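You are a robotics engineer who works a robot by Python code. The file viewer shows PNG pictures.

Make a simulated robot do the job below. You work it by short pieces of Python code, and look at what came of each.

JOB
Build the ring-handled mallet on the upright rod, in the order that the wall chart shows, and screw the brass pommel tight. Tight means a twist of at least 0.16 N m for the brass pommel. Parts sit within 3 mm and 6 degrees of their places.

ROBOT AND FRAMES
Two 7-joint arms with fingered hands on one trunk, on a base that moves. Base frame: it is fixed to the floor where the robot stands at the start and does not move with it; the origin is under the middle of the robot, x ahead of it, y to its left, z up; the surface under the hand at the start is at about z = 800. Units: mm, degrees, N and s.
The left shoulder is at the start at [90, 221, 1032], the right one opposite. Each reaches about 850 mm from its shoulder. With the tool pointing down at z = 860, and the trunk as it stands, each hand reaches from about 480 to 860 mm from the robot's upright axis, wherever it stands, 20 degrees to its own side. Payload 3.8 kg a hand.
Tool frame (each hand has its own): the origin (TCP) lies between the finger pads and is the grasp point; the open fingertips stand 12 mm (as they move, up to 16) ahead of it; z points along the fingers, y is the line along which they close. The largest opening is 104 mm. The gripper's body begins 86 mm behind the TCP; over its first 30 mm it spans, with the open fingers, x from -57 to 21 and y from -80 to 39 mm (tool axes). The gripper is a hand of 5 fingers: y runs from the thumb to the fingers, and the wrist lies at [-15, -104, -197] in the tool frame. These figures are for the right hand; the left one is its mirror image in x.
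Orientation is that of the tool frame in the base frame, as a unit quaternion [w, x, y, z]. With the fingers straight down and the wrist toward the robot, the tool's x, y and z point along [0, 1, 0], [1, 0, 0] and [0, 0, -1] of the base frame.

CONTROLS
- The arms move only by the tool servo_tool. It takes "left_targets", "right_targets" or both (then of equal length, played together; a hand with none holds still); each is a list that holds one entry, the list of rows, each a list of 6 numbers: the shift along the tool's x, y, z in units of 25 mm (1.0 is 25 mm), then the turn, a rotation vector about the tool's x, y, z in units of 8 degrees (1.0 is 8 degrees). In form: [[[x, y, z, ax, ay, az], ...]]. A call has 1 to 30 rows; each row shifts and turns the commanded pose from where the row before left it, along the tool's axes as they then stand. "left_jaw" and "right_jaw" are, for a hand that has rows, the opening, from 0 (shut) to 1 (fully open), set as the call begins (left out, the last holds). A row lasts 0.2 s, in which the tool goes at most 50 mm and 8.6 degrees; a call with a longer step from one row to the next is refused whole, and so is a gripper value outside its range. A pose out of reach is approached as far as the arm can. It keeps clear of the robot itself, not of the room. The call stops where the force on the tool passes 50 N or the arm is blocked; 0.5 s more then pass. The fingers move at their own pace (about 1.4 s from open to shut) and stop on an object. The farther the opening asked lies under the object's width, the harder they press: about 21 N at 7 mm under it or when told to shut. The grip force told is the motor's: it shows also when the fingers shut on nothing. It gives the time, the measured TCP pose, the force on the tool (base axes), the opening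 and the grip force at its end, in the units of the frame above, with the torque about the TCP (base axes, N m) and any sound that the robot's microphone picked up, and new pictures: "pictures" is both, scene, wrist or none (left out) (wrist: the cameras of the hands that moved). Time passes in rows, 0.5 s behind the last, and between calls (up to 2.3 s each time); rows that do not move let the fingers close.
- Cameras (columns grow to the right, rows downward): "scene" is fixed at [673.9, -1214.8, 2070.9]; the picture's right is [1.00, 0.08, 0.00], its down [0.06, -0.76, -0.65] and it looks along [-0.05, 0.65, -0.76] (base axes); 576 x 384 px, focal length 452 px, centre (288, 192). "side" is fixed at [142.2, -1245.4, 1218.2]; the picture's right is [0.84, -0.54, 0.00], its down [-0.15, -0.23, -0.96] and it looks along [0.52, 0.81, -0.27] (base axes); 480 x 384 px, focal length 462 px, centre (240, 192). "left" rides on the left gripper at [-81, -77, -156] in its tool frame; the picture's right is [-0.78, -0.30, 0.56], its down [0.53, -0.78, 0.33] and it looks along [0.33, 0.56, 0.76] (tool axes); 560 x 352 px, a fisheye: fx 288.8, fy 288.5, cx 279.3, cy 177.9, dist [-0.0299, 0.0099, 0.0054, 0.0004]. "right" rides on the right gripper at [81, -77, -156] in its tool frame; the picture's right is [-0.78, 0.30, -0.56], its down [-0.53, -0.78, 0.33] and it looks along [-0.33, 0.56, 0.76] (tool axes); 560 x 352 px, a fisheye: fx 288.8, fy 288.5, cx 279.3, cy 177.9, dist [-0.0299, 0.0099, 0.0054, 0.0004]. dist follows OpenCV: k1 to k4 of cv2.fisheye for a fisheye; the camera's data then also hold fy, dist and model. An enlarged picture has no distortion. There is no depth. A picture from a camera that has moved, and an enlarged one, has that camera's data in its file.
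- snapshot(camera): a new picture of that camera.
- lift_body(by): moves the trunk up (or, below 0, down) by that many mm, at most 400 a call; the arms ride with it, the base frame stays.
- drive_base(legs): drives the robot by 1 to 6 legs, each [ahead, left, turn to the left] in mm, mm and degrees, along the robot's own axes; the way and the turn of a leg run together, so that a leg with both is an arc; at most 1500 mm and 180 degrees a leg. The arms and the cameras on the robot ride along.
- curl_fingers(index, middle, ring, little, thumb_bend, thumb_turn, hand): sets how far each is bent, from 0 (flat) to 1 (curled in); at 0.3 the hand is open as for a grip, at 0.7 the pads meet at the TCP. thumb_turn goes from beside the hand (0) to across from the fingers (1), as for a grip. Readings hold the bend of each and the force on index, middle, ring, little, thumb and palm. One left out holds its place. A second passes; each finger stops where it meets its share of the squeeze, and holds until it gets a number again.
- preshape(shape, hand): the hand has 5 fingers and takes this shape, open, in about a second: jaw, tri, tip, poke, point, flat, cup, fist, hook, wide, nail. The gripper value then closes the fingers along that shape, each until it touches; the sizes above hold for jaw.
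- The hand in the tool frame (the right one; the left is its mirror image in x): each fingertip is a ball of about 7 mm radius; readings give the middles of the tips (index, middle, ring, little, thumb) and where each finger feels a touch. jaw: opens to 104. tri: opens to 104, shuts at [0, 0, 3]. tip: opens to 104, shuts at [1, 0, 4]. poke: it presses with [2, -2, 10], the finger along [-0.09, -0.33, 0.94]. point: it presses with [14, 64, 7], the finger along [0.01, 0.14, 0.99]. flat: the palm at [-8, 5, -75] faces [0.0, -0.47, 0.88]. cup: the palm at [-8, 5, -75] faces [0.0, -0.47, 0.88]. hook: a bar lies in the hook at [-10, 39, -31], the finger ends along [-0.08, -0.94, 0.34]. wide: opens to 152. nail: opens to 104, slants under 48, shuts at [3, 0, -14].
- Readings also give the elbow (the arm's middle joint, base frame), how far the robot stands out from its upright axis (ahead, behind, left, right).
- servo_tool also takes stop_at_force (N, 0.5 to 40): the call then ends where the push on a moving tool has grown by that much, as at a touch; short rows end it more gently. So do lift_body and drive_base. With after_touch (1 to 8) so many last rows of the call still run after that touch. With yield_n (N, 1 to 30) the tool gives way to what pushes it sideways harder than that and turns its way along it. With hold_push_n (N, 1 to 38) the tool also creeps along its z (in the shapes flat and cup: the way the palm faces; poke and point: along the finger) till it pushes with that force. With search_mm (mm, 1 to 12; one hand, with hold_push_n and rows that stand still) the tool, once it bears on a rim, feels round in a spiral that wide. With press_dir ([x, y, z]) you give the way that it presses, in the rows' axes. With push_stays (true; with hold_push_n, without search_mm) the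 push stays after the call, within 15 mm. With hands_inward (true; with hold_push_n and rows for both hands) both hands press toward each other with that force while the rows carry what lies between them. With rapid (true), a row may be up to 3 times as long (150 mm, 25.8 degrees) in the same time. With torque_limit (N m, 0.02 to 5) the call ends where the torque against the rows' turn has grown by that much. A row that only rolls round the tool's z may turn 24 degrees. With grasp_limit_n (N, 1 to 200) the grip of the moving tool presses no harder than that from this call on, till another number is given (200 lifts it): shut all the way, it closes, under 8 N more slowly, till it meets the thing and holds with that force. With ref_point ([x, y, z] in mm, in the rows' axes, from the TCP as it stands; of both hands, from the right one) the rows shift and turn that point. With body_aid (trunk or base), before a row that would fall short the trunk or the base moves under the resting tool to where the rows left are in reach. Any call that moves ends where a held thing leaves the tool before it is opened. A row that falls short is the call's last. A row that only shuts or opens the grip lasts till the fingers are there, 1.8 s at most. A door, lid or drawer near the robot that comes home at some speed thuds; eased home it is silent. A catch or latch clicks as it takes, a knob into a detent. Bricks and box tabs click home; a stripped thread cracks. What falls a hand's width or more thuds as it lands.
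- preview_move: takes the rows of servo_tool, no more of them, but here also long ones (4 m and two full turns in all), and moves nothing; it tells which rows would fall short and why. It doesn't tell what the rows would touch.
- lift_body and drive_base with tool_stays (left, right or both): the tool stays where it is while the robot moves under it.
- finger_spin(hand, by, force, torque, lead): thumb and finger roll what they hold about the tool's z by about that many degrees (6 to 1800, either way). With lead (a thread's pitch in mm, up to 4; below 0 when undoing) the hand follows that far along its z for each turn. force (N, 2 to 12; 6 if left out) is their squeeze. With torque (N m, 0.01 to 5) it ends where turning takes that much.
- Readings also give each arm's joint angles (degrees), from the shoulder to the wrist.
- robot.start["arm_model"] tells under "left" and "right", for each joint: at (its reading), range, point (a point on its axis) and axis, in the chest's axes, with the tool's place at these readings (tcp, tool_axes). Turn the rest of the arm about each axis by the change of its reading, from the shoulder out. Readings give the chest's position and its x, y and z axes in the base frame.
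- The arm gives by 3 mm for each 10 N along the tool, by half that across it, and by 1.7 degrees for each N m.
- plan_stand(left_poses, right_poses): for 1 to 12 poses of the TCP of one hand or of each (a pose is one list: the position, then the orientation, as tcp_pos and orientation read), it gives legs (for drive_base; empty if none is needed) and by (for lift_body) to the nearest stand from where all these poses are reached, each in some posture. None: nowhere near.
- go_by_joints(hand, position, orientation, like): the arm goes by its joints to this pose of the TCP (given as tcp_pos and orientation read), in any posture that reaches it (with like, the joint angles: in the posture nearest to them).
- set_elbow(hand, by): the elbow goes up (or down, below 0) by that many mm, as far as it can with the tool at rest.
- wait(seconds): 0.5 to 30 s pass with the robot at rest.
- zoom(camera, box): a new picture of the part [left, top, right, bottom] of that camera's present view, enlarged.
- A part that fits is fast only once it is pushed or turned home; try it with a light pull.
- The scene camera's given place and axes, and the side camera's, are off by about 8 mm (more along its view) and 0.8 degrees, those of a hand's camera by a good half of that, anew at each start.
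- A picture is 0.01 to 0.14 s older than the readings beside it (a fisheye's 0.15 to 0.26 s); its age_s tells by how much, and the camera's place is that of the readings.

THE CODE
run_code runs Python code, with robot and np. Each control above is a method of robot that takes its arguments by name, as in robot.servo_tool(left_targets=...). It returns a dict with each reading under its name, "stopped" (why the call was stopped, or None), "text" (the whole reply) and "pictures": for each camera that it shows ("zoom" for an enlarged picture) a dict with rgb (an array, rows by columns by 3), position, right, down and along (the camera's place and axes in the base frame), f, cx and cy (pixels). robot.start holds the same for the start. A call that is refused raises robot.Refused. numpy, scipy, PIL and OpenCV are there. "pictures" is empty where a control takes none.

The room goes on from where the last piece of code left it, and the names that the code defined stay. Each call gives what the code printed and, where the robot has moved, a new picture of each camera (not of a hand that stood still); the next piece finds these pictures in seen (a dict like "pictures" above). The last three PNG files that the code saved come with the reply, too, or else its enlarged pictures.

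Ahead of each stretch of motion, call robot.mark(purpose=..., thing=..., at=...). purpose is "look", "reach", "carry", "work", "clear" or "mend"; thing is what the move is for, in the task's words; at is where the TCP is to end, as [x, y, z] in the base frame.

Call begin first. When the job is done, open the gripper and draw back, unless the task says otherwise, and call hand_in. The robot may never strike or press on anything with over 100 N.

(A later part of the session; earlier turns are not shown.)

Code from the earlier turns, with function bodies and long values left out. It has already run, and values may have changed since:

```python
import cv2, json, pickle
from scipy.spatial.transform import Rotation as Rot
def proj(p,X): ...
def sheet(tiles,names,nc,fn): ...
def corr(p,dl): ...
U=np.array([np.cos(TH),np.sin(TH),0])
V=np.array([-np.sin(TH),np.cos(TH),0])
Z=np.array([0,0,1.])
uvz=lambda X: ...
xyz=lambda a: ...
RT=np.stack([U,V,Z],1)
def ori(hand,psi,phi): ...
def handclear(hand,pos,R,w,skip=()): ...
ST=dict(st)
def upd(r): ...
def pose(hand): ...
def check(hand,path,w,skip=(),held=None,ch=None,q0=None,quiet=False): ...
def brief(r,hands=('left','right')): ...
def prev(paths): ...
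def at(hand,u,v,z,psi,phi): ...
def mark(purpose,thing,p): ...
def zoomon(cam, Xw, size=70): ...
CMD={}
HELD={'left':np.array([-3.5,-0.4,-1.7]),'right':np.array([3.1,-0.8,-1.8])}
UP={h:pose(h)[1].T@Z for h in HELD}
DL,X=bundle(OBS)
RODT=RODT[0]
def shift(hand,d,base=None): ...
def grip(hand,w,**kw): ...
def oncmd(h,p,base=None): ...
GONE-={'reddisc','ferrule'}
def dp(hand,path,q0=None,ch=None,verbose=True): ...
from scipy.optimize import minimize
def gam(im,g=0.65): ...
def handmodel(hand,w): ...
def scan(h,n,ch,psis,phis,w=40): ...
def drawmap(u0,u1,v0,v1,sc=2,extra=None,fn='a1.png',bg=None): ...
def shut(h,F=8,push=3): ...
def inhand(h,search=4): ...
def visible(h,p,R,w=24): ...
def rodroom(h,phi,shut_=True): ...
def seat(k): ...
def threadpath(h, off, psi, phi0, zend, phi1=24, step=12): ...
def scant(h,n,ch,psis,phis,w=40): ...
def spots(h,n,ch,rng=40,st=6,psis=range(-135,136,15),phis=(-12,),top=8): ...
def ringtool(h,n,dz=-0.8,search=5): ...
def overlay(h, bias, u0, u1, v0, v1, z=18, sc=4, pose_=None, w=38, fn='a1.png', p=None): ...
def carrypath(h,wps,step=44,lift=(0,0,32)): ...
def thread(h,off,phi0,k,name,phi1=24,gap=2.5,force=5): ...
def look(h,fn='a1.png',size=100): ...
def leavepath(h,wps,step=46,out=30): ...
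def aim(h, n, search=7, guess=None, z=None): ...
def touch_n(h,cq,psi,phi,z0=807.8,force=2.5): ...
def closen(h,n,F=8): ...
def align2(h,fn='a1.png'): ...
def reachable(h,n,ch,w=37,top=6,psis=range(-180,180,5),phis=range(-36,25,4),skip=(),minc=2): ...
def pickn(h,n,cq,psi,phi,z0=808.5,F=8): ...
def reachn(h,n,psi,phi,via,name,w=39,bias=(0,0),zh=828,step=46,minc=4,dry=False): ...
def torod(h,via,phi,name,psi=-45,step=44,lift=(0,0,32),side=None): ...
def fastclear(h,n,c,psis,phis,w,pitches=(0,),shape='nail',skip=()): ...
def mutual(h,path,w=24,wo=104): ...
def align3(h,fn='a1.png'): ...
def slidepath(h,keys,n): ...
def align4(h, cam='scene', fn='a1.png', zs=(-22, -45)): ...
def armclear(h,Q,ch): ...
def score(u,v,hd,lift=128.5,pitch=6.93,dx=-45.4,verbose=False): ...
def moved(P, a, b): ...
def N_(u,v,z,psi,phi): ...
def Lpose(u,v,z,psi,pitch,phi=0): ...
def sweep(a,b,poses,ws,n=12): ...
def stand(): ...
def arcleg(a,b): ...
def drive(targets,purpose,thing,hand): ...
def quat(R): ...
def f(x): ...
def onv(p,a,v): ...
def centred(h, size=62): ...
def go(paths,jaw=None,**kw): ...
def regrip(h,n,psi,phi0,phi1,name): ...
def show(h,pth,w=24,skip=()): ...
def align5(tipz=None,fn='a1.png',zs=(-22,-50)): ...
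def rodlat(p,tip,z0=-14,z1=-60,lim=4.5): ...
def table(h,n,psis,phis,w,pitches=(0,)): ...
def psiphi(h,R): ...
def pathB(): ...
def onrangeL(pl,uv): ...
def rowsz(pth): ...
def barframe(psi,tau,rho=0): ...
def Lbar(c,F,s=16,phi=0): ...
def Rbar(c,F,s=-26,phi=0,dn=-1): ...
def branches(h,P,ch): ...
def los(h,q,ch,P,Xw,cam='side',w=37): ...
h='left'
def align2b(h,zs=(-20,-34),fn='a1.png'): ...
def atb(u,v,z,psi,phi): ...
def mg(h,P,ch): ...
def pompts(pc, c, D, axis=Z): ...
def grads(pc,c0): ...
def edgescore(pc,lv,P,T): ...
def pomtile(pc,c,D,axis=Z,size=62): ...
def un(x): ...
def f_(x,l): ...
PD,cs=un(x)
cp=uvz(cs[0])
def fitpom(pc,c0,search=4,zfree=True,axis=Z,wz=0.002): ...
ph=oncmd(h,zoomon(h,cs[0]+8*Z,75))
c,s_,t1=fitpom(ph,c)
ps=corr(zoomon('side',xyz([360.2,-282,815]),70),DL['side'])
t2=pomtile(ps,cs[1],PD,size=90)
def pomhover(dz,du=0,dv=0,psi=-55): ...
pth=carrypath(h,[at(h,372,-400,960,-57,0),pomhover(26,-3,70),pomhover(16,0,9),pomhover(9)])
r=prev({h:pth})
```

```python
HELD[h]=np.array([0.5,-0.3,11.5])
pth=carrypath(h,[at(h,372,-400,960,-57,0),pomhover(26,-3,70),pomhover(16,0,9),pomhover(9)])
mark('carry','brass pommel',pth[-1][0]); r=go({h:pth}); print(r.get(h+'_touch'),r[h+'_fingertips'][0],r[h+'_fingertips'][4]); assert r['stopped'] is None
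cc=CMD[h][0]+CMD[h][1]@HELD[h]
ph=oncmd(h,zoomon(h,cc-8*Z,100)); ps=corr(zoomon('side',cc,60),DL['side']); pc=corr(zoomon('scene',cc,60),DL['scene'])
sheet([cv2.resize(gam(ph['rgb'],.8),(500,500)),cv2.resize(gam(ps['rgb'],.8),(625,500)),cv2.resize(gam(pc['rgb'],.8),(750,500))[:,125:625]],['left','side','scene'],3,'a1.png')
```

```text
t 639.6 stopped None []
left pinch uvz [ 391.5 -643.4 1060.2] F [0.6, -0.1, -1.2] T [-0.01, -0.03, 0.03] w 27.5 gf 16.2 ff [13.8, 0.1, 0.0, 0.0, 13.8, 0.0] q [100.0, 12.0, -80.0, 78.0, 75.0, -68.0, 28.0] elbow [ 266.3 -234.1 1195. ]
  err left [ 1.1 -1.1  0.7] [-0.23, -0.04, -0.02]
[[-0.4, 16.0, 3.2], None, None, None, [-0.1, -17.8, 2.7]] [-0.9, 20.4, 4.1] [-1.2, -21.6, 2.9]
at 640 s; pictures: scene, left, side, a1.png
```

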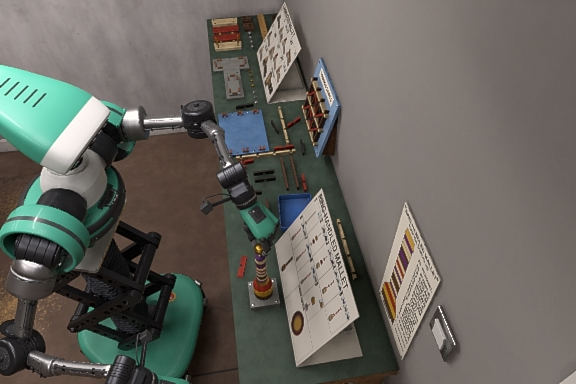

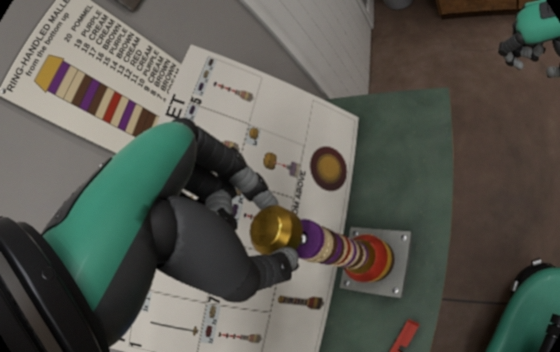

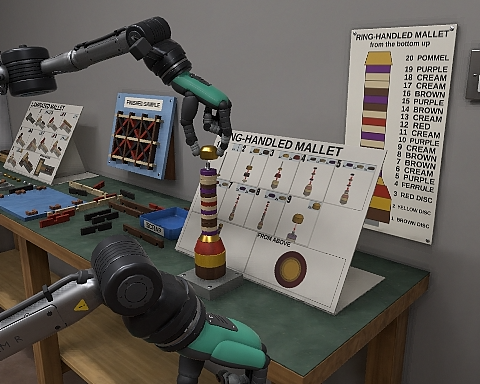

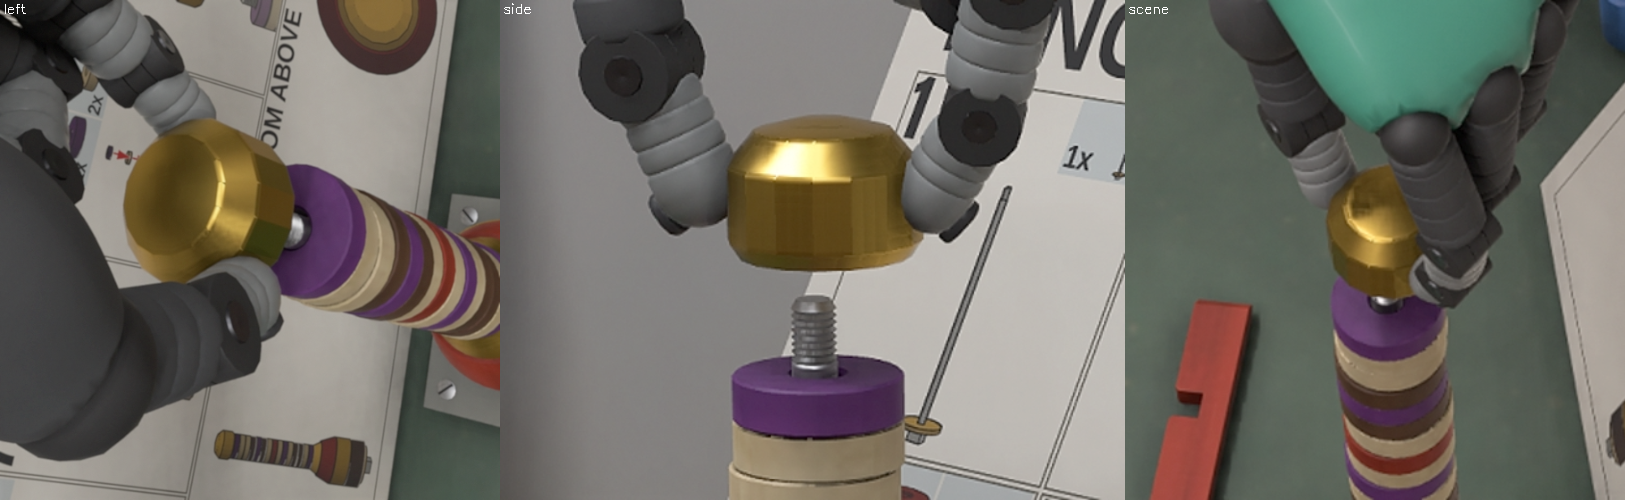

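```python
def pompts(pc,c,D,axis=Z):
    Rb,Rs,hs,Rt,ht=D; e1=np.cross(axis,pc['position']-c); e1/=np.linalg.norm(e1); e2=np.cross(e1,axis)
    el=np.degrees(np.arcsin((pc['position']-c)@axis/np.linalg.norm(pc['position']-c)))
    a=np.linspace(0,2*np.pi,48,endpoint=False); cir=np.cos(a)[:,None]*e1+np.sin(a)[:,None]*e2; tan=-np.sin(a)[:,None]*e1+np.cos(a)[:,None]*e2
    k=list(range(25)) if el<45 else list(range(-8,33))
    P=[c+ht*axis+Rt*cir,c+hs*axis+Rs*cir[k],c+2*axis+Rs*cir[:25]]; T=[tan,tan[k],tan[:25]]; t=np.linspace(.1,.9,10)[:,None]
    if el<35: P.append(c+Rb*cir[:25]); T.append(tan[:25])
    for sg in(1,-1):
        P.append(c+(2+(hs-2)*t)*axis+sg*Rs*e1); T.append(np.tile(axis,(10,1)))
    return np.vstack(P),np.vstack(T)
def pomfit(pcs,c0,D0,freeD=False):
    G=[grads(p_,c0) for p_ in pcs]
    def un(x):
        ax=Rot.from_rotvec(np.radians(x[3]*U+x[4]*V)).apply(Z); return c0+xyz(x[:3])-(ax-Z)*9,ax,np.array(D0)+(x[5:] if freeD else 0)
    def f(x,l):
        c,ax,D=un(x); return -sum(edgescore(p_,g[l],*pompts(p_,c,D,ax)) for p_,g in zip(pcs,G))
    n=10 if freeD else 5; rng=np.random.default_rng(0); cand=[np.r_[rng.uniform(-1,1,5)*[4,4,3,2,2],np.zeros(n-5)] for _ in range(400)]; cand.sort(key=lambda x:f(x,0)); fin=[]
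    for x in cand[:3]:
        for l in (0,1,2): x=minimize(f,x,args=(l,),method='Nelder-Mead',options=dict(initial_simplex=np.vstack([x,x+np.eye(n)/(1+l)]),xatol=.03,fatol=1e-4,maxfev=120*n)).x
        fin.append((f(x,2),x))
    s,x=min(fin,key=lambda a:a[0]); return (*un(x),-s/len(pcs))
c,ax,PD2,s_=pomfit([ps,pc],cc,[14.8,16.9,16,12,22],True); print('underside - tip',uvz(c-RODT),'tilt',np.round(np.degrees(ax@RT)[:2],1),np.round(PD2,1),s_)
chh,axh,_,sh=pomfit([ph],cc,PD2); print('hand',uvz(chh-RODT),np.round(np.degrees(axh@RT)[:2],1),sh,'in tool',CMD[h][1].T@(chh-CMD[h][0]))
for nm,p_,zs in (('side',ps,(-2,-10)),('scene',pc,(-9,-15))):
    lat,e_,v_,s3=rodlat(p_,RODT,*zs); print(nm,'rod lateral',round(lat,2),uvz(e_),round(s3,2))
lat,e_,v3,s3=rodlat(ph,chh,-15,-22); print('hand: rod - pommel',round(lat,2),uvz(e_),round(s3,2))
sheet([pomtile(ps,c,PD2,ax,75),pomtile(pc,c,PD2,ax,75),pomtile(ph,chh,PD2,axh,75),cv2.resize(v3,(450,450))],['side','scene','left','rod'],4,'a1.png')
```

```text
underside - tip [2.7 0.8 6.3] tilt [-0.7 -1.1] [11.  15.6 16.5 11.2 22.6] 0.6733926348740673
hand [-3.6  0.1 12.1] [-0.2  1.6] 0.7541932355095978 in tool [-2.3 -2.4  8.4]
side rod lateral 0.4 [-0.7  0.7  0. ] 0.69
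scene rod lateral 1.0 [-1.  0.  0.] 0.81
hand: rod - pommel 3.8 [0.1 1.  0. ] 0.68
at 640 s; pictures: a1.png
```

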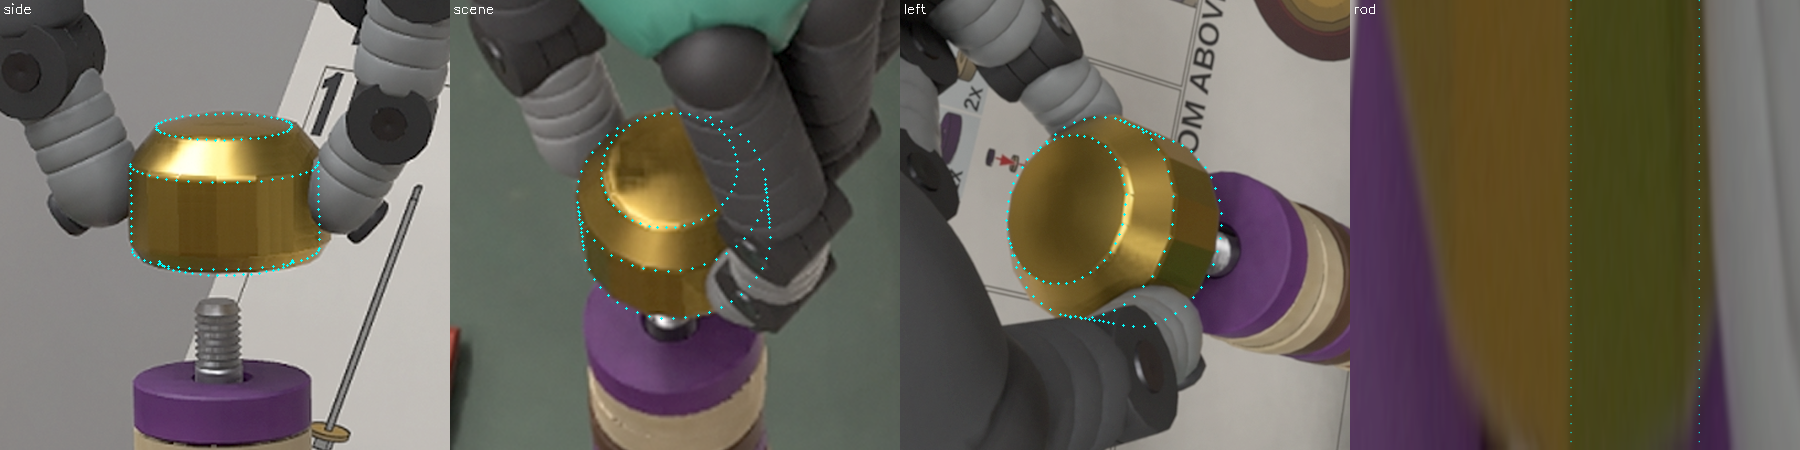

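```python
PD2=np.array([14.8,17.1,16.2,12,22.2])
def strip(p,c,z0,z1,half=22,sc=12):
    d=c-p['position']; d[2]=0; d/=np.linalg.norm(d); e=np.cross(Z,d); s=np.arange(half,-half,-1/sc); z=np.arange(z0,z1,-1/sc)
    P=c+s[None,:,None]*e+z[:,None,None]*Z; uv=proj(p,P.reshape(-1,3)).reshape(len(z),len(s),2).astype(np.float32)
    im=gam(cv2.remap(p['rgb'],uv[...,0],uv[...,1],cv2.INTER_CUBIC),.7).copy()
    for a in (-17,-15,-4,0,4,15,17): im[::6,int((half-a)*sc)]=(0,255,255) if a else (255,0,0)
    return im,e
c,ax,_,s_=pomfit([ps,pc],cc,PD2); print('underside - tip',uvz(c-RODT),'tilt',np.round(np.degrees(ax@RT)[:2],1),s_)
chh,axh,_,sh=pomfit([ph],cc,PD2); print('hand',uvz(chh-RODT),np.round(np.degrees(axh@RT)[:2],1),sh,'in tool',CMD[h][1].T@(chh-CMD[h][0]))
ims=[strip(p_,RODT,45,-45) for p_ in (ps,pc,ph)]; print([uvz(e) for _,e in ims])
sheet([i for i,_ in ims],['side','scene','left'],3,'a1.png')
sheet([pomtile(ps,c,PD2,ax,75),pomtile(pc,c,PD2,ax,75),pomtile(ph,chh,PD2,axh,75)],['side','scene','left'],3,'a2.png')
```

```text
underside - tip [4.2 1.2 6.5] tilt [0.5 1.2] 0.6161513398752085
hand [ 3.7 -0.5  2.4] [ 1.7 -0.3] 0.8150904325218273 in tool [ 3.3  2.3 18.1]
[array([-0.7,  0.7,  0. ]), array([-1.,  0.,  0.]), array([0.1, 1. , 0. ])]
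at 640 s; pictures: a1.png, a2.png
```

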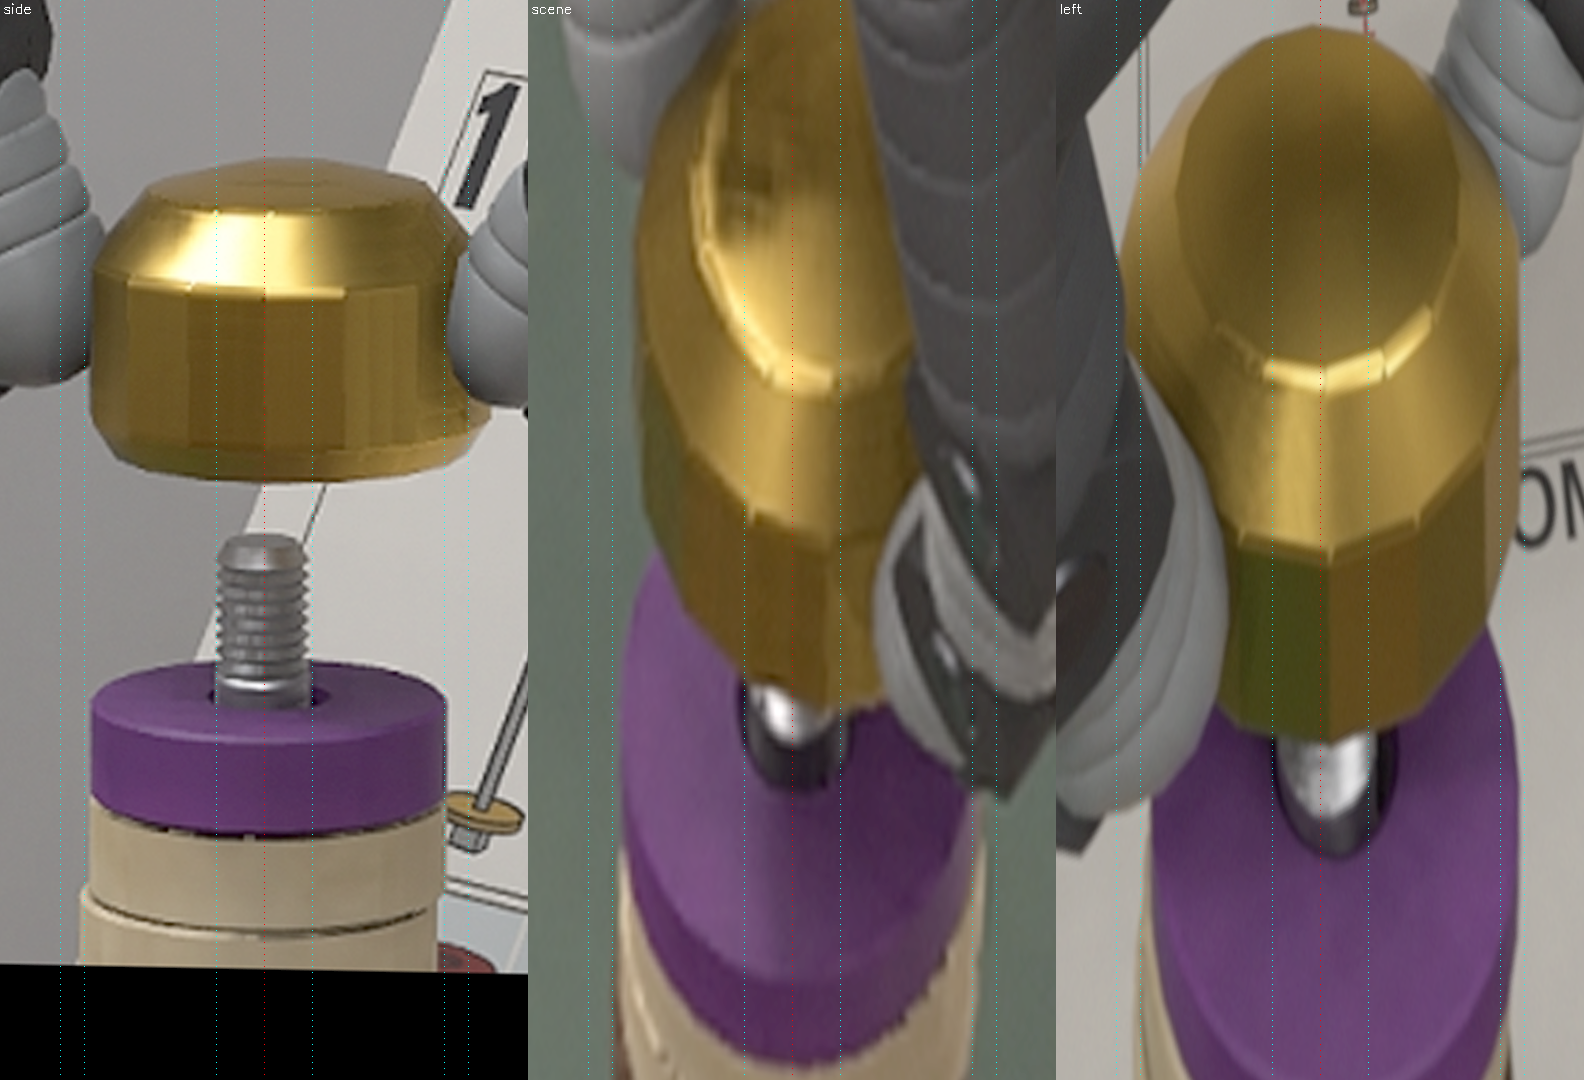

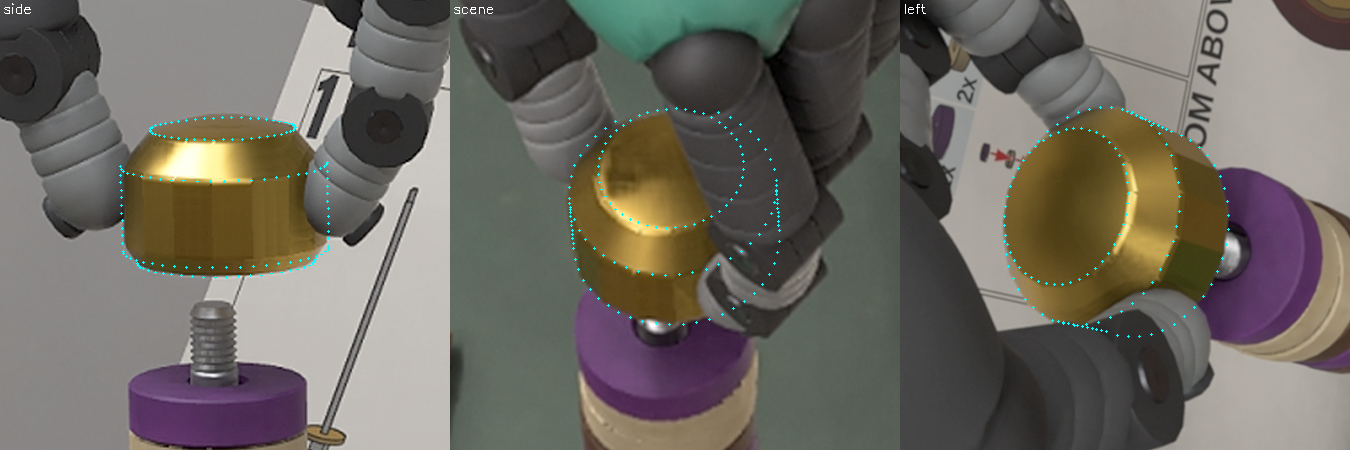

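```python
pth=[CMD[h],shift(h,[-2.8,-0.4,-1.5]),shift(h,[-3.6,-0.5,-4])]; mark('carry','brass pommel',pth[-1][0]); r=go({h:pth}); 
def strips(fn='a1.png',z0=36,z1=-30):
    cc=CMD[h][0]+CMD[h][1]@HELD[h]; ph=oncmd(h,zoomon(h,cc-5*Z,100)); ps=corr(zoomon('side',cc,60),DL['side']); pc=corr(zoomon('scene',cc,60),DL['scene'])
    sheet([strip(p_,RODT,z0,z1)[0] for p_ in (ps,pc,ph)],['side','scene','left'],3,fn)
strips(z0=42,z1=-36)
```

```text
t 640.5 stopped None []
left pinch uvz [ 388.  -643.1 1056.9] F [0.5, -0.8, -2.8] T [-0.02, 0.01, 0.04] w 27.5 gf 16.1 ff [13.9, 0.0, 0.1, 0.1, 13.8, 0.1] q [100.0, 12.0, -80.0, 80.0, 74.0, -68.0, 29.0] elbow [ 266.6 -231.9 1195.9]
  err left [ 1.1 -0.3  1.4] [-0.2, -0.15, -0.02]
at 640 s; pictures: scene, left, side, a1.png
```

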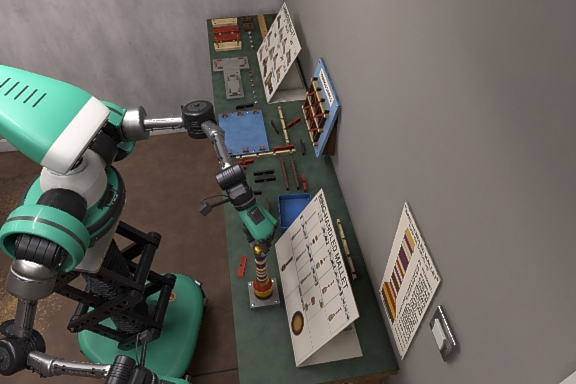

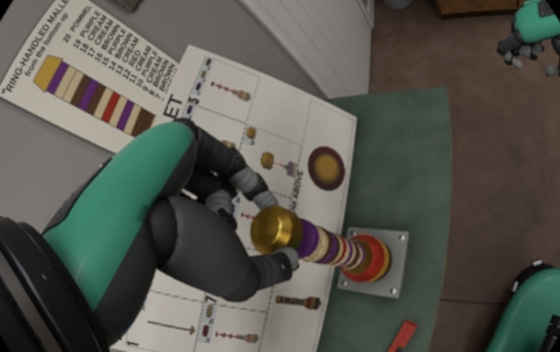

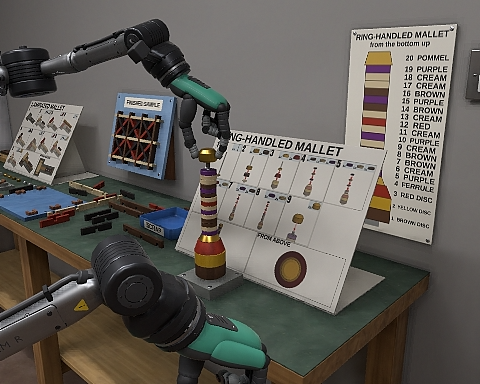

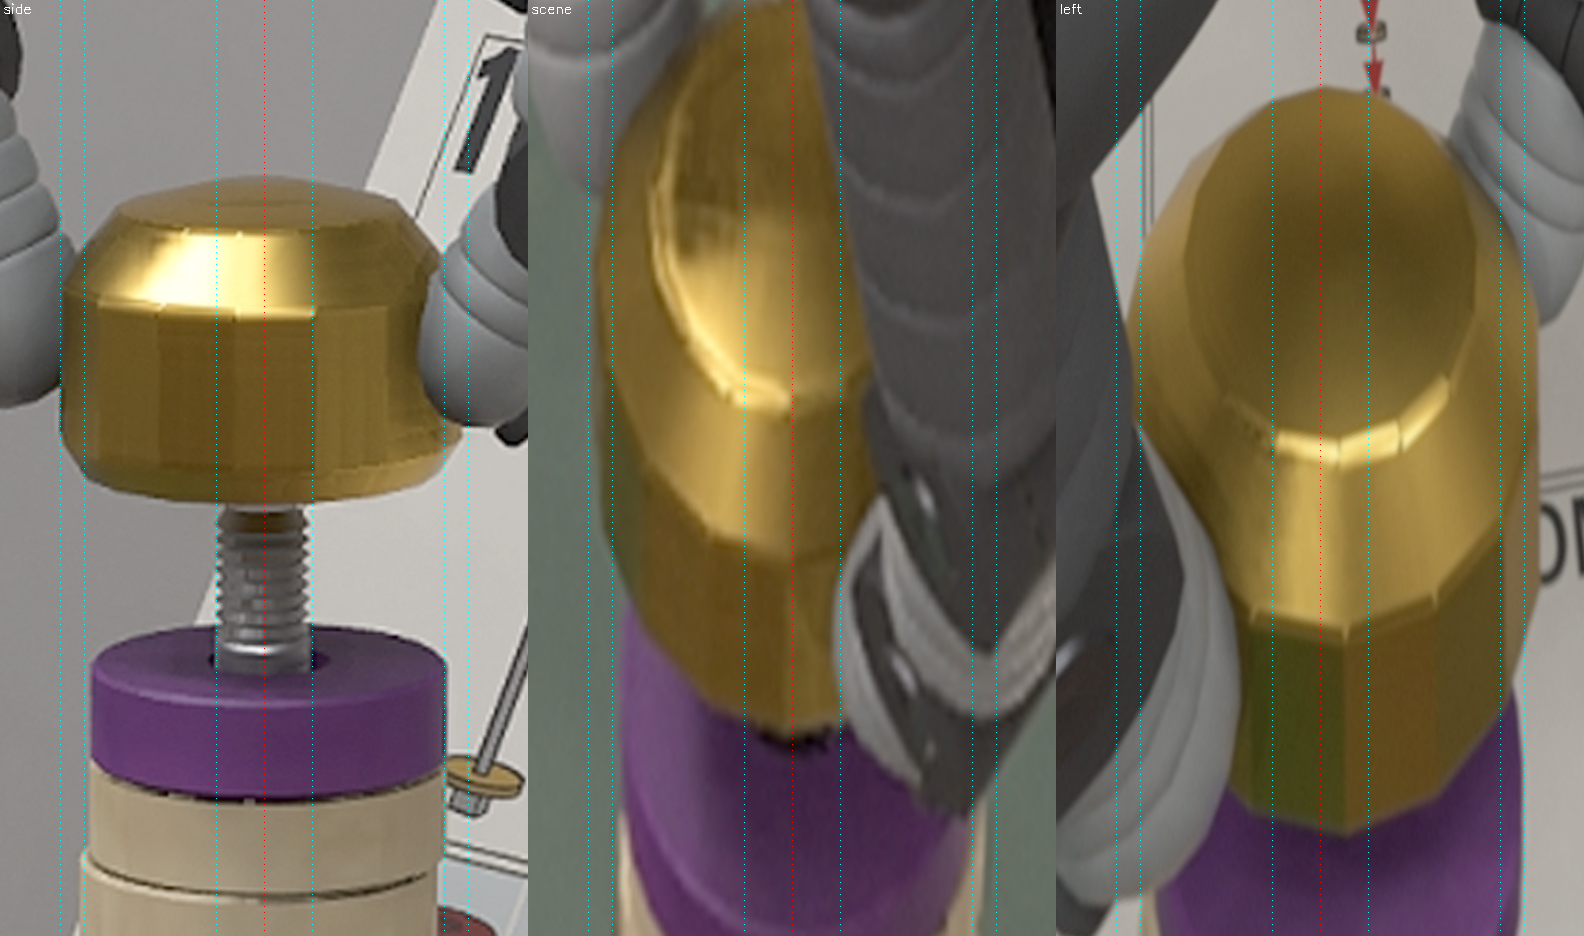

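```python
pth=[CMD[h]]+[shift(h,[0,0,-z]) for z in (2,4,6,8,10,12,14)]; mark('carry','brass pommel',pth[3][0]); z_before=uvz(pose(h)[0])[2]
r=go({h:pth},stop_at_force=4); print(r['text'][:900]); print('sank',z_before-uvz(pose(h)[0])[2])
strips(z0=42,z1=-36)
```

```text
t 642.5 stopped stopped in row 7 (left hand): the force on the tool changed by as much as was asked; the commanded pose now lies on the row's line, as far along as the tool got []
left pinch uvz [ 387.7 -643.4 1047.6] F [0.4, 0.3, -0.4] T [-0.01, -0.01, 0.04] w 27.5 gf 16.0 ff [14.1, 0.0, 0.0, 0.0, 13.6, 0.0] q [99.0, 13.0, -80.0, 80.0, 73.0, -67.0, 29.0] elbow [ 267.  -230.  1192.7]
  err left [ 0.9 -0.5  6.1] [-0.23, -0.04, -0.02]
time: 642.5
left_tcp_pos: [533.7, -528.6, 1051.6]
left_orientation: [0.002, 0.909, 0.416, 0.0]
left_contact_force: [0.4, 0.3, -0.4]
left_wrist_torque: [-0.01, -0.01, 0.04]
left_gripper_width: 27.5
left_gripper_force: 16.0
left_shape: tip
left_bend: [0.6, 1.0, 1.0, 1.0, 0.59, 1.0]
left_finger forces: [14.1, 0.0, 0.0, 0.0, 13.6, 0.0]
left_fingertips: [[-0.9, 20.4, 4.1], [7.4, -1.9, -58.1], [24.6, -5.7, -65.7], [37.0, -4.8, -71.6], [-1.9, -21.1, 3.0]]
left_touch: [[-0.3, 15.9, 2.9], -, -, -, [0.3, -17.0, 3.5]]
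left_joint angles: [99.0, 12.7, -80.5, 80.1, 73.3, -67.2, 29.0]
left_elbow: [315.3, -157.5, 1192.7]
right_tcp_pos: [363.6, -863.2, 838.8]
right_orientation: [0.0, 0.72, 0.693, 0.002]
right_contact_force: [0.0, 0.4, 0.1]
right_wrist_torque: [0.0, 0.03, -0.02]
right_gripper_width: 36.4
right_gripper_force: 0.1
right_shape: nail
right_bend: [0.66, 0.93, 0.95, 0.96, 0.45, 1.0]
right_finge
sank 9.300000000000182
at 643 s; pictures: scene, left, side, a1.png
```

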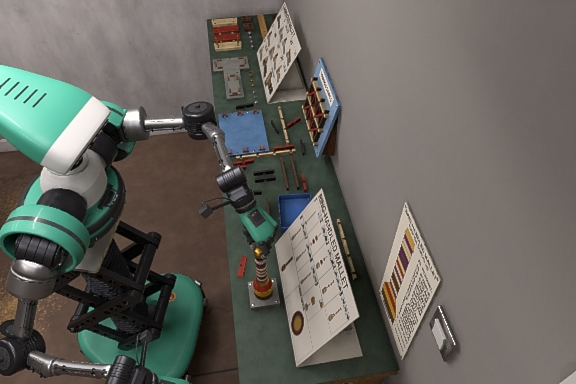

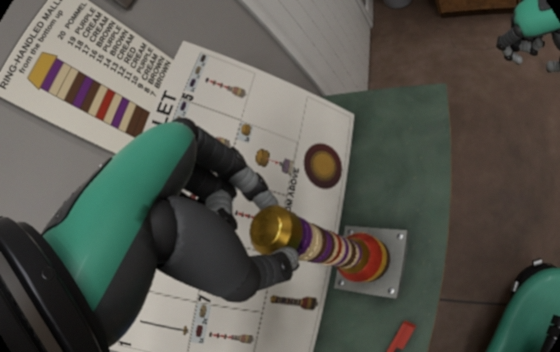

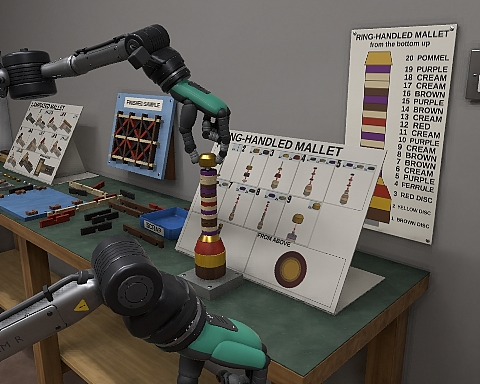

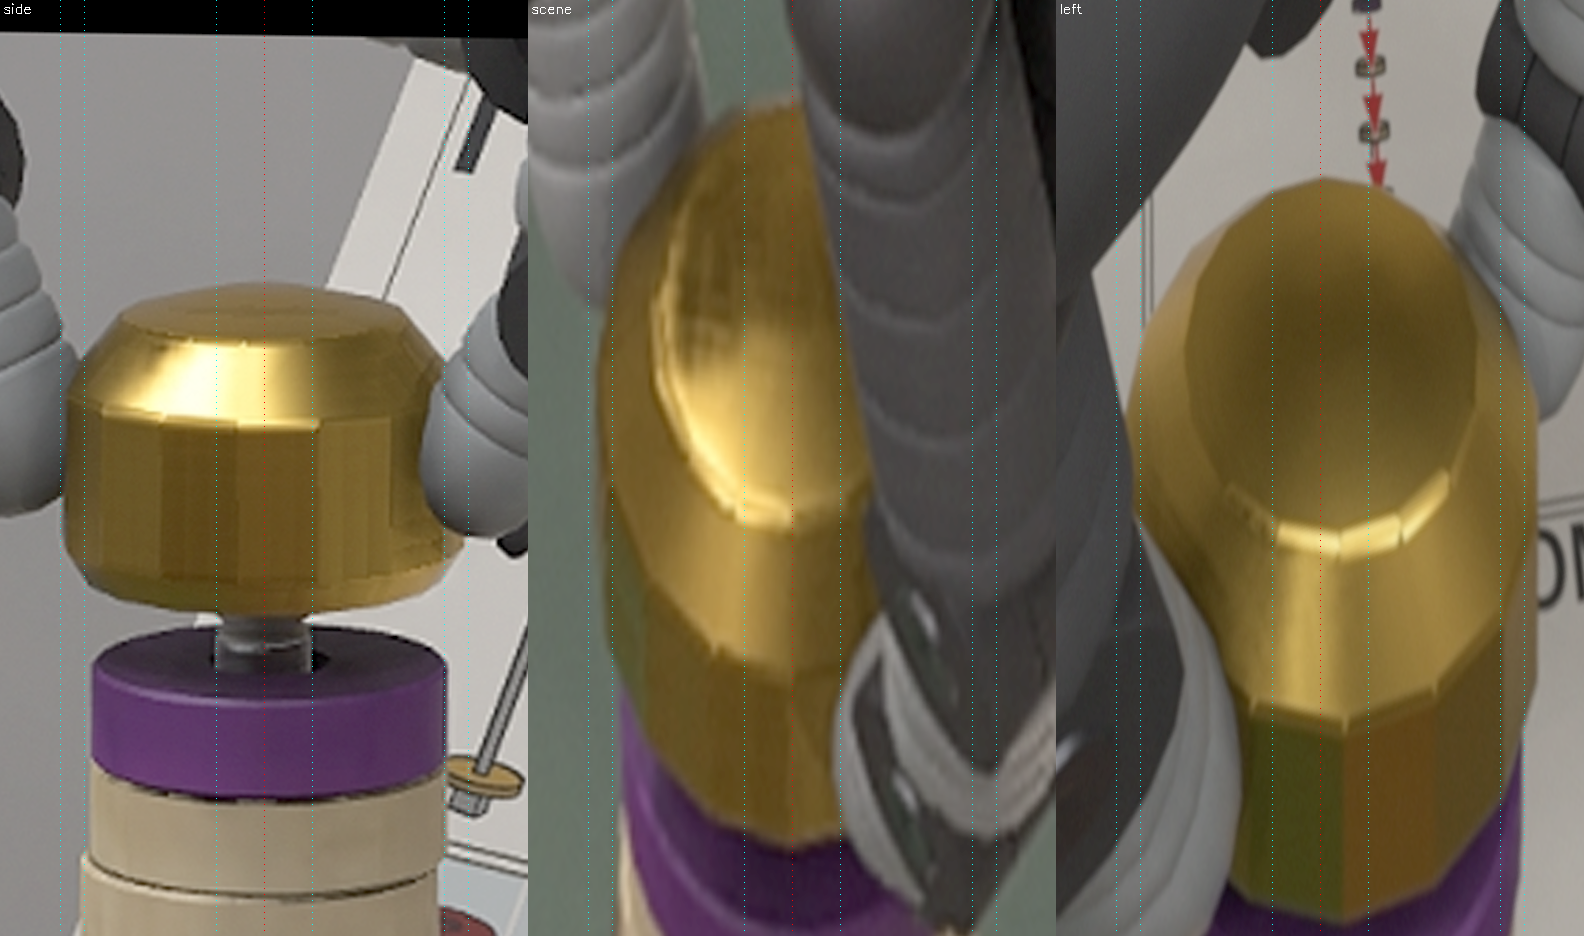

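```python
mark('work','brass pommel',pose(h)[0]-2.5*Z)
r=upd(robot.finger_spin(hand=h,by=720,force=8,torque=0.2,lead=1.25)); brief(r,(h,))
print([l for l in r['text'].split('\n') if not l.startswith(('left_','right_'))])
CMD[h]=pose(h)
def sidestrip(fn='a1.png'):
    ps=corr(zoomon('side',RODT,60),DL['side']); pc=corr(zoomon('scene',RODT,60),DL['scene']); ph=oncmd(h,zoomon(h,RODT,100))
    sheet([strip(p_,RODT,30,-30,half=26)[0] for p_ in (ps,pc,ph)],['side','scene','left'],3,fn)
sidestrip()
```

```text
t 680.5 stopped None []
left pinch uvz [ 387.  -643.4 1045.3] F [-0.9, -0.3, 1.1] T [0.03, 0.0, 0.0] w 36.7 gf 0.0 ff [0.1, 0.1, 0.0, 0.0, 0.0, 0.0] q [99.0, 12.0, -81.0, 80.0, 74.0, -68.0, 29.0] elbow [ 263.9 -233.  1191. ]
['time: 680.5', 'trunk travel left (down, up): [-249.0, 208.0]', 'robot x, y, heading: [-18.0, -414.5, -0.2]', 'stands out: [612.0, 391.0, 335.0, 508.0]', 'chest position: [-17.4, -414.5, 1176.7]', 'chest axes: [[0.9934, -0.0055, -0.1143], [0.0056, 1.0, 0.0001], [0.1143, -0.0008, 0.9934]]', 'fingers rolled: 723.0', 'strokes: 19']
at 680 s; pictures: scene, left, side, a1.png
```

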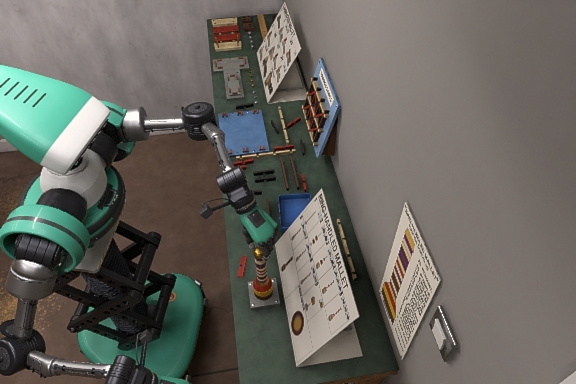

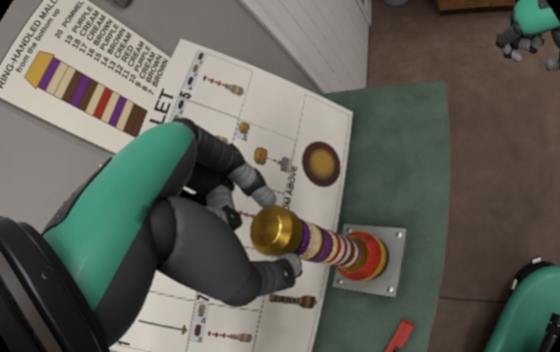

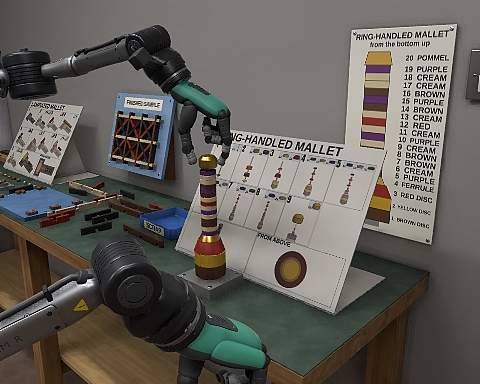

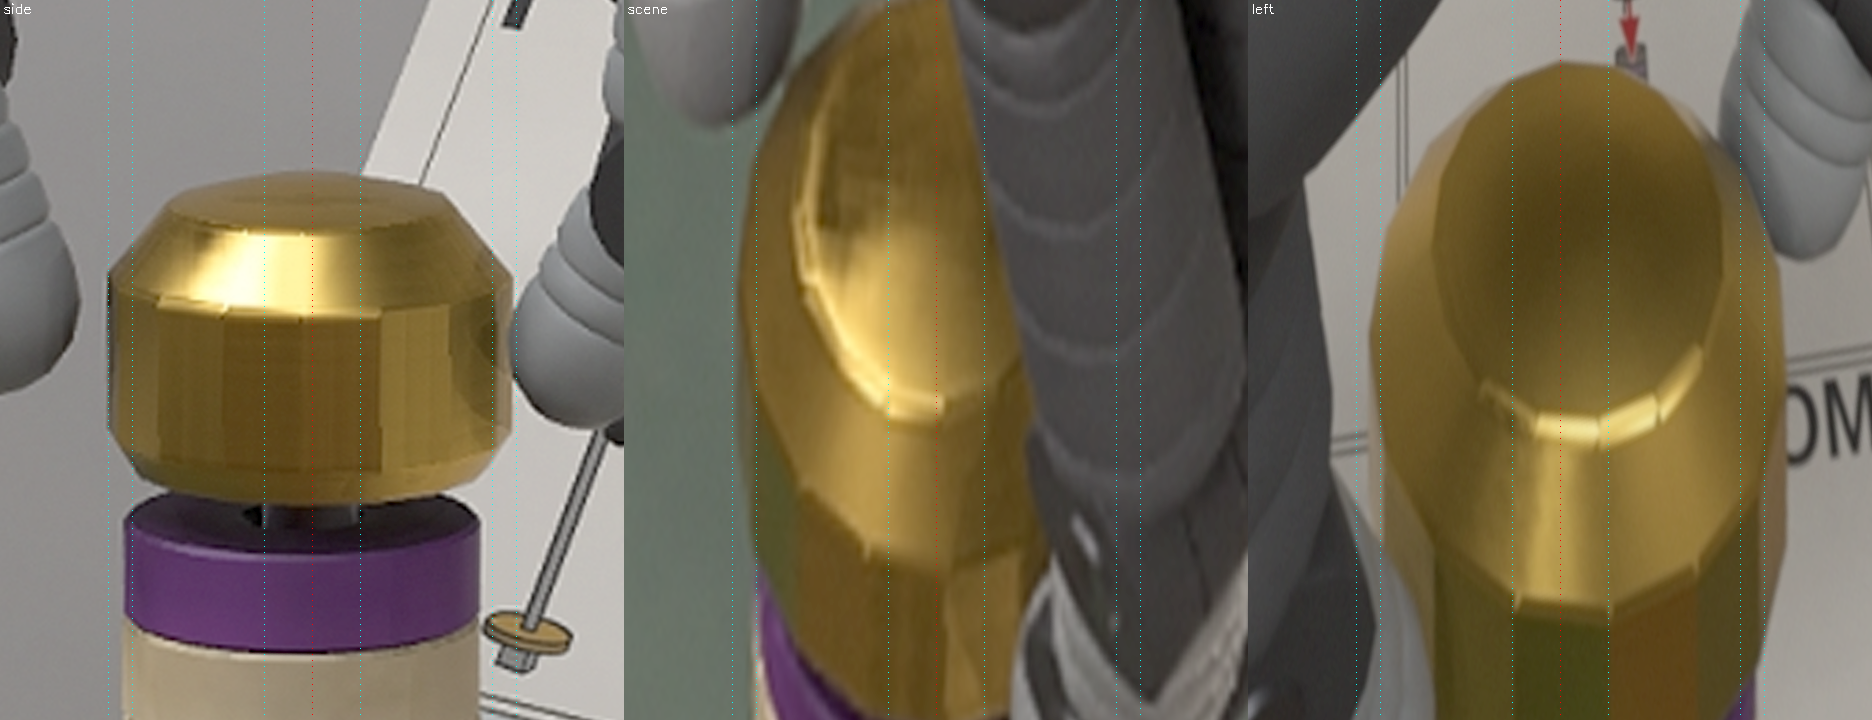

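```python
mark('work','brass pommel',pose(h)[0]-4*Z)
r=upd(robot.finger_spin(hand=h,by=1500,force=8,torque=0.21,lead=1.25)); brief(r,(h,))
print([l for l in r['text'].split('\n') if not l.startswith(('left_','right_'))])
CMD[h]=pose(h); sidestrip()
```

```text
t 759.5 stopped the twist at the wrist rose to the torque asked for []
left pinch uvz [ 386.  -640.7 1039.3] F [-0.2, -0.3, -0.4] T [0.0, 0.0, -0.02] w 41.7 gf 0.1 ff [0.0, 0.1, 0.1, 0.1, 0.0, 0.1] q [91.0, 6.0, -72.0, 81.0, 50.0, -87.0, 57.0] elbow [ 259.7 -265.  1154.7]
['time: 759.5', 'trunk travel left (down, up): [-249.0, 208.0]', 'robot x, y, heading: [-18.0, -414.5, -0.2]', 'stands out: [603.0, 391.0, 335.0, 508.0]', 'chest position: [-17.4, -414.5, 1176.7]', 'chest axes: [[0.9934, -0.0055, -0.1143], [0.0056, 1.0, 0.0001], [0.1143, -0.0008, 0.9934]]', 'fingers rolled: 735.0', 'strokes: 21', 'stopped: the twist at the wrist rose to the torque asked for']
at 760 s; pictures: scene, left, side, a1.png
```

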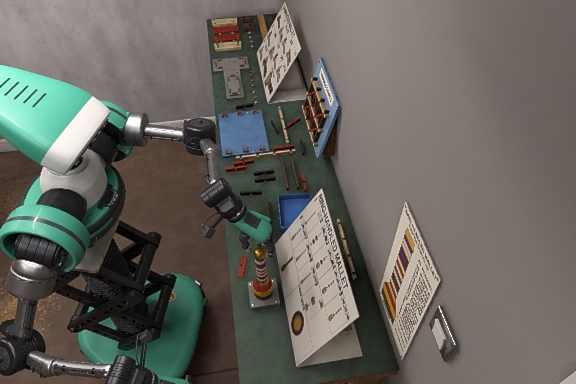

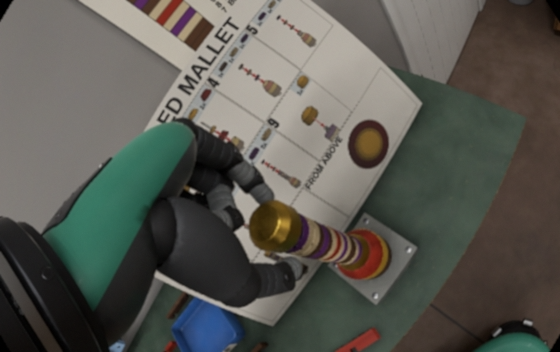

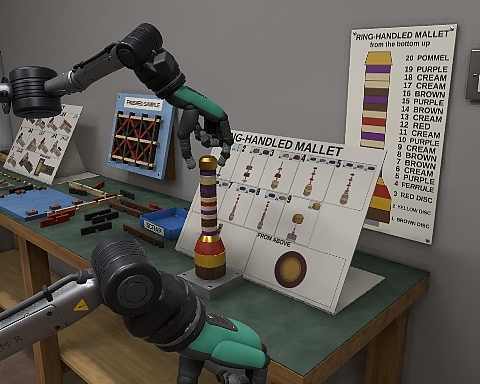

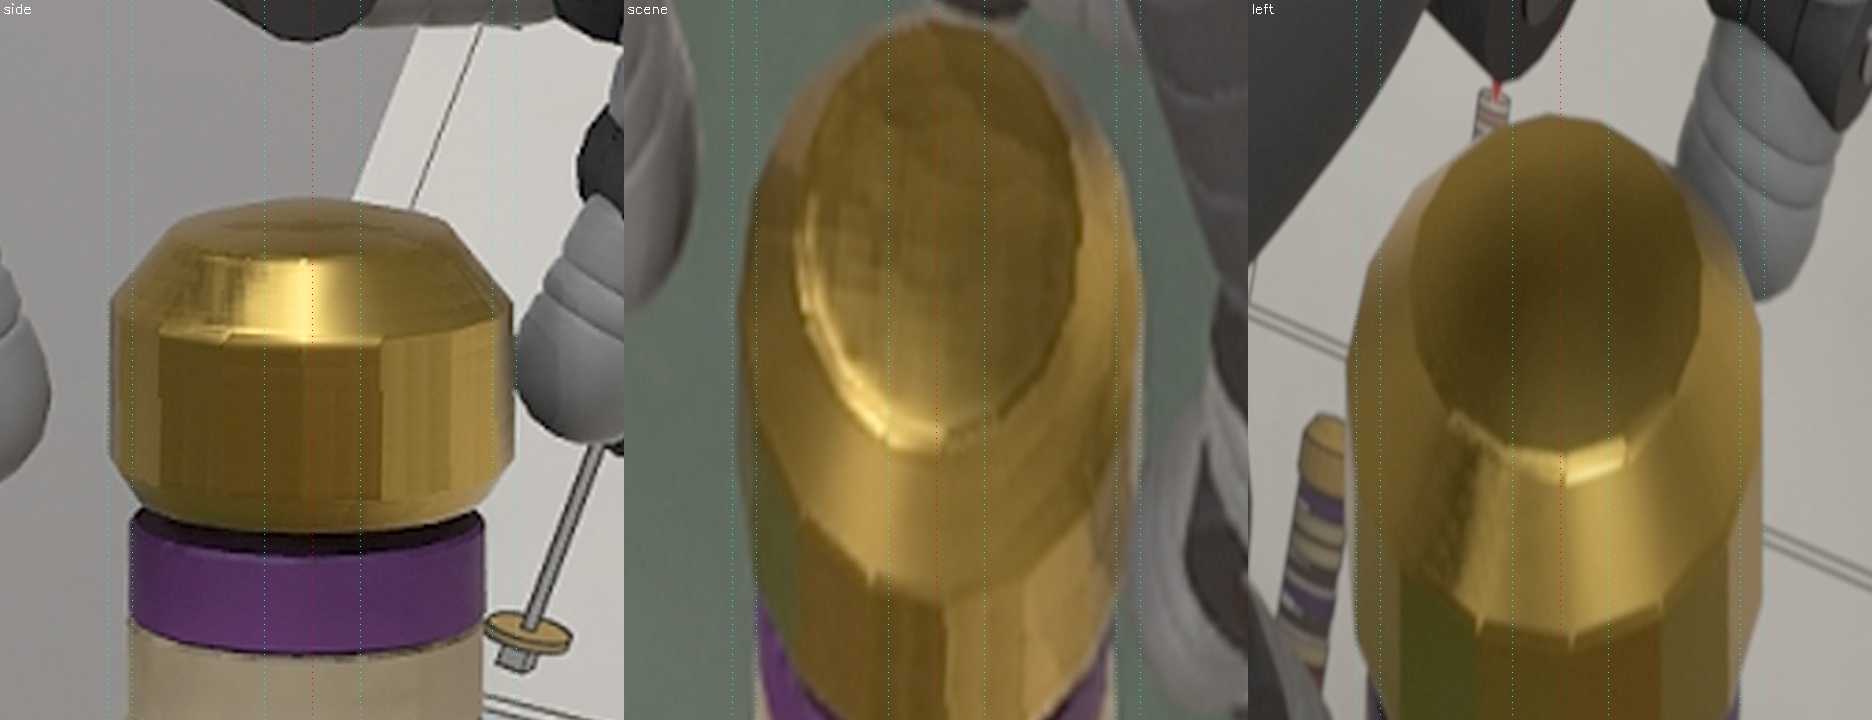

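```python
print(psiphi(h,CMD[h][1]),ST[h+'_fingertips'])
p=robot.snapshot(camera='side')['pictures']['side']; uv=proj(corr(p,DL['side']),RODT-8*Z)
zz=robot.zoom(camera='side',box=[int(uv[0])-40,int(uv[1])-32,int(uv[0])+40,int(uv[1])+32])['pictures']['zoom']
ph=oncmd(h,zoomon(h,RODT-5*Z,70)); ph0=ph
pr=zoomon('right',RODT-8*Z,120)
sheet([cv2.resize(gam(zz['rgb'][96:288,120:360],.6),(750,600),interpolation=cv2.INTER_CUBIC),cv2.resize(gam(ph['rgb'],.6),(600,600))],['side','left'],2,'a1.png')
# the board's picture of the finished mallet and the wall chart's top
pw=robot.zoom(camera='side',box=[345,40,425,104])['pictures']['zoom']; pb_=zoomon(h,xyz([500,-560,880]),200)
sheet([cv2.resize(gam(pw['rgb'],.9),(750,600)),cv2.resize(gam(pb_['rgb'],.9),(600,600))],['chart','board'],2,'a2.png')
```

```text
(np.float64(-27.4), np.float64(-0.6)) [[-0.1, 27.2, 3.7], [8.2, -3.5, -47.9], [24.4, -8.1, -56.6], [36.8, -8.2, -63.3], [0.0, -28.0, 2.7]]
at 760 s; pictures: a1.png, a2.png
```

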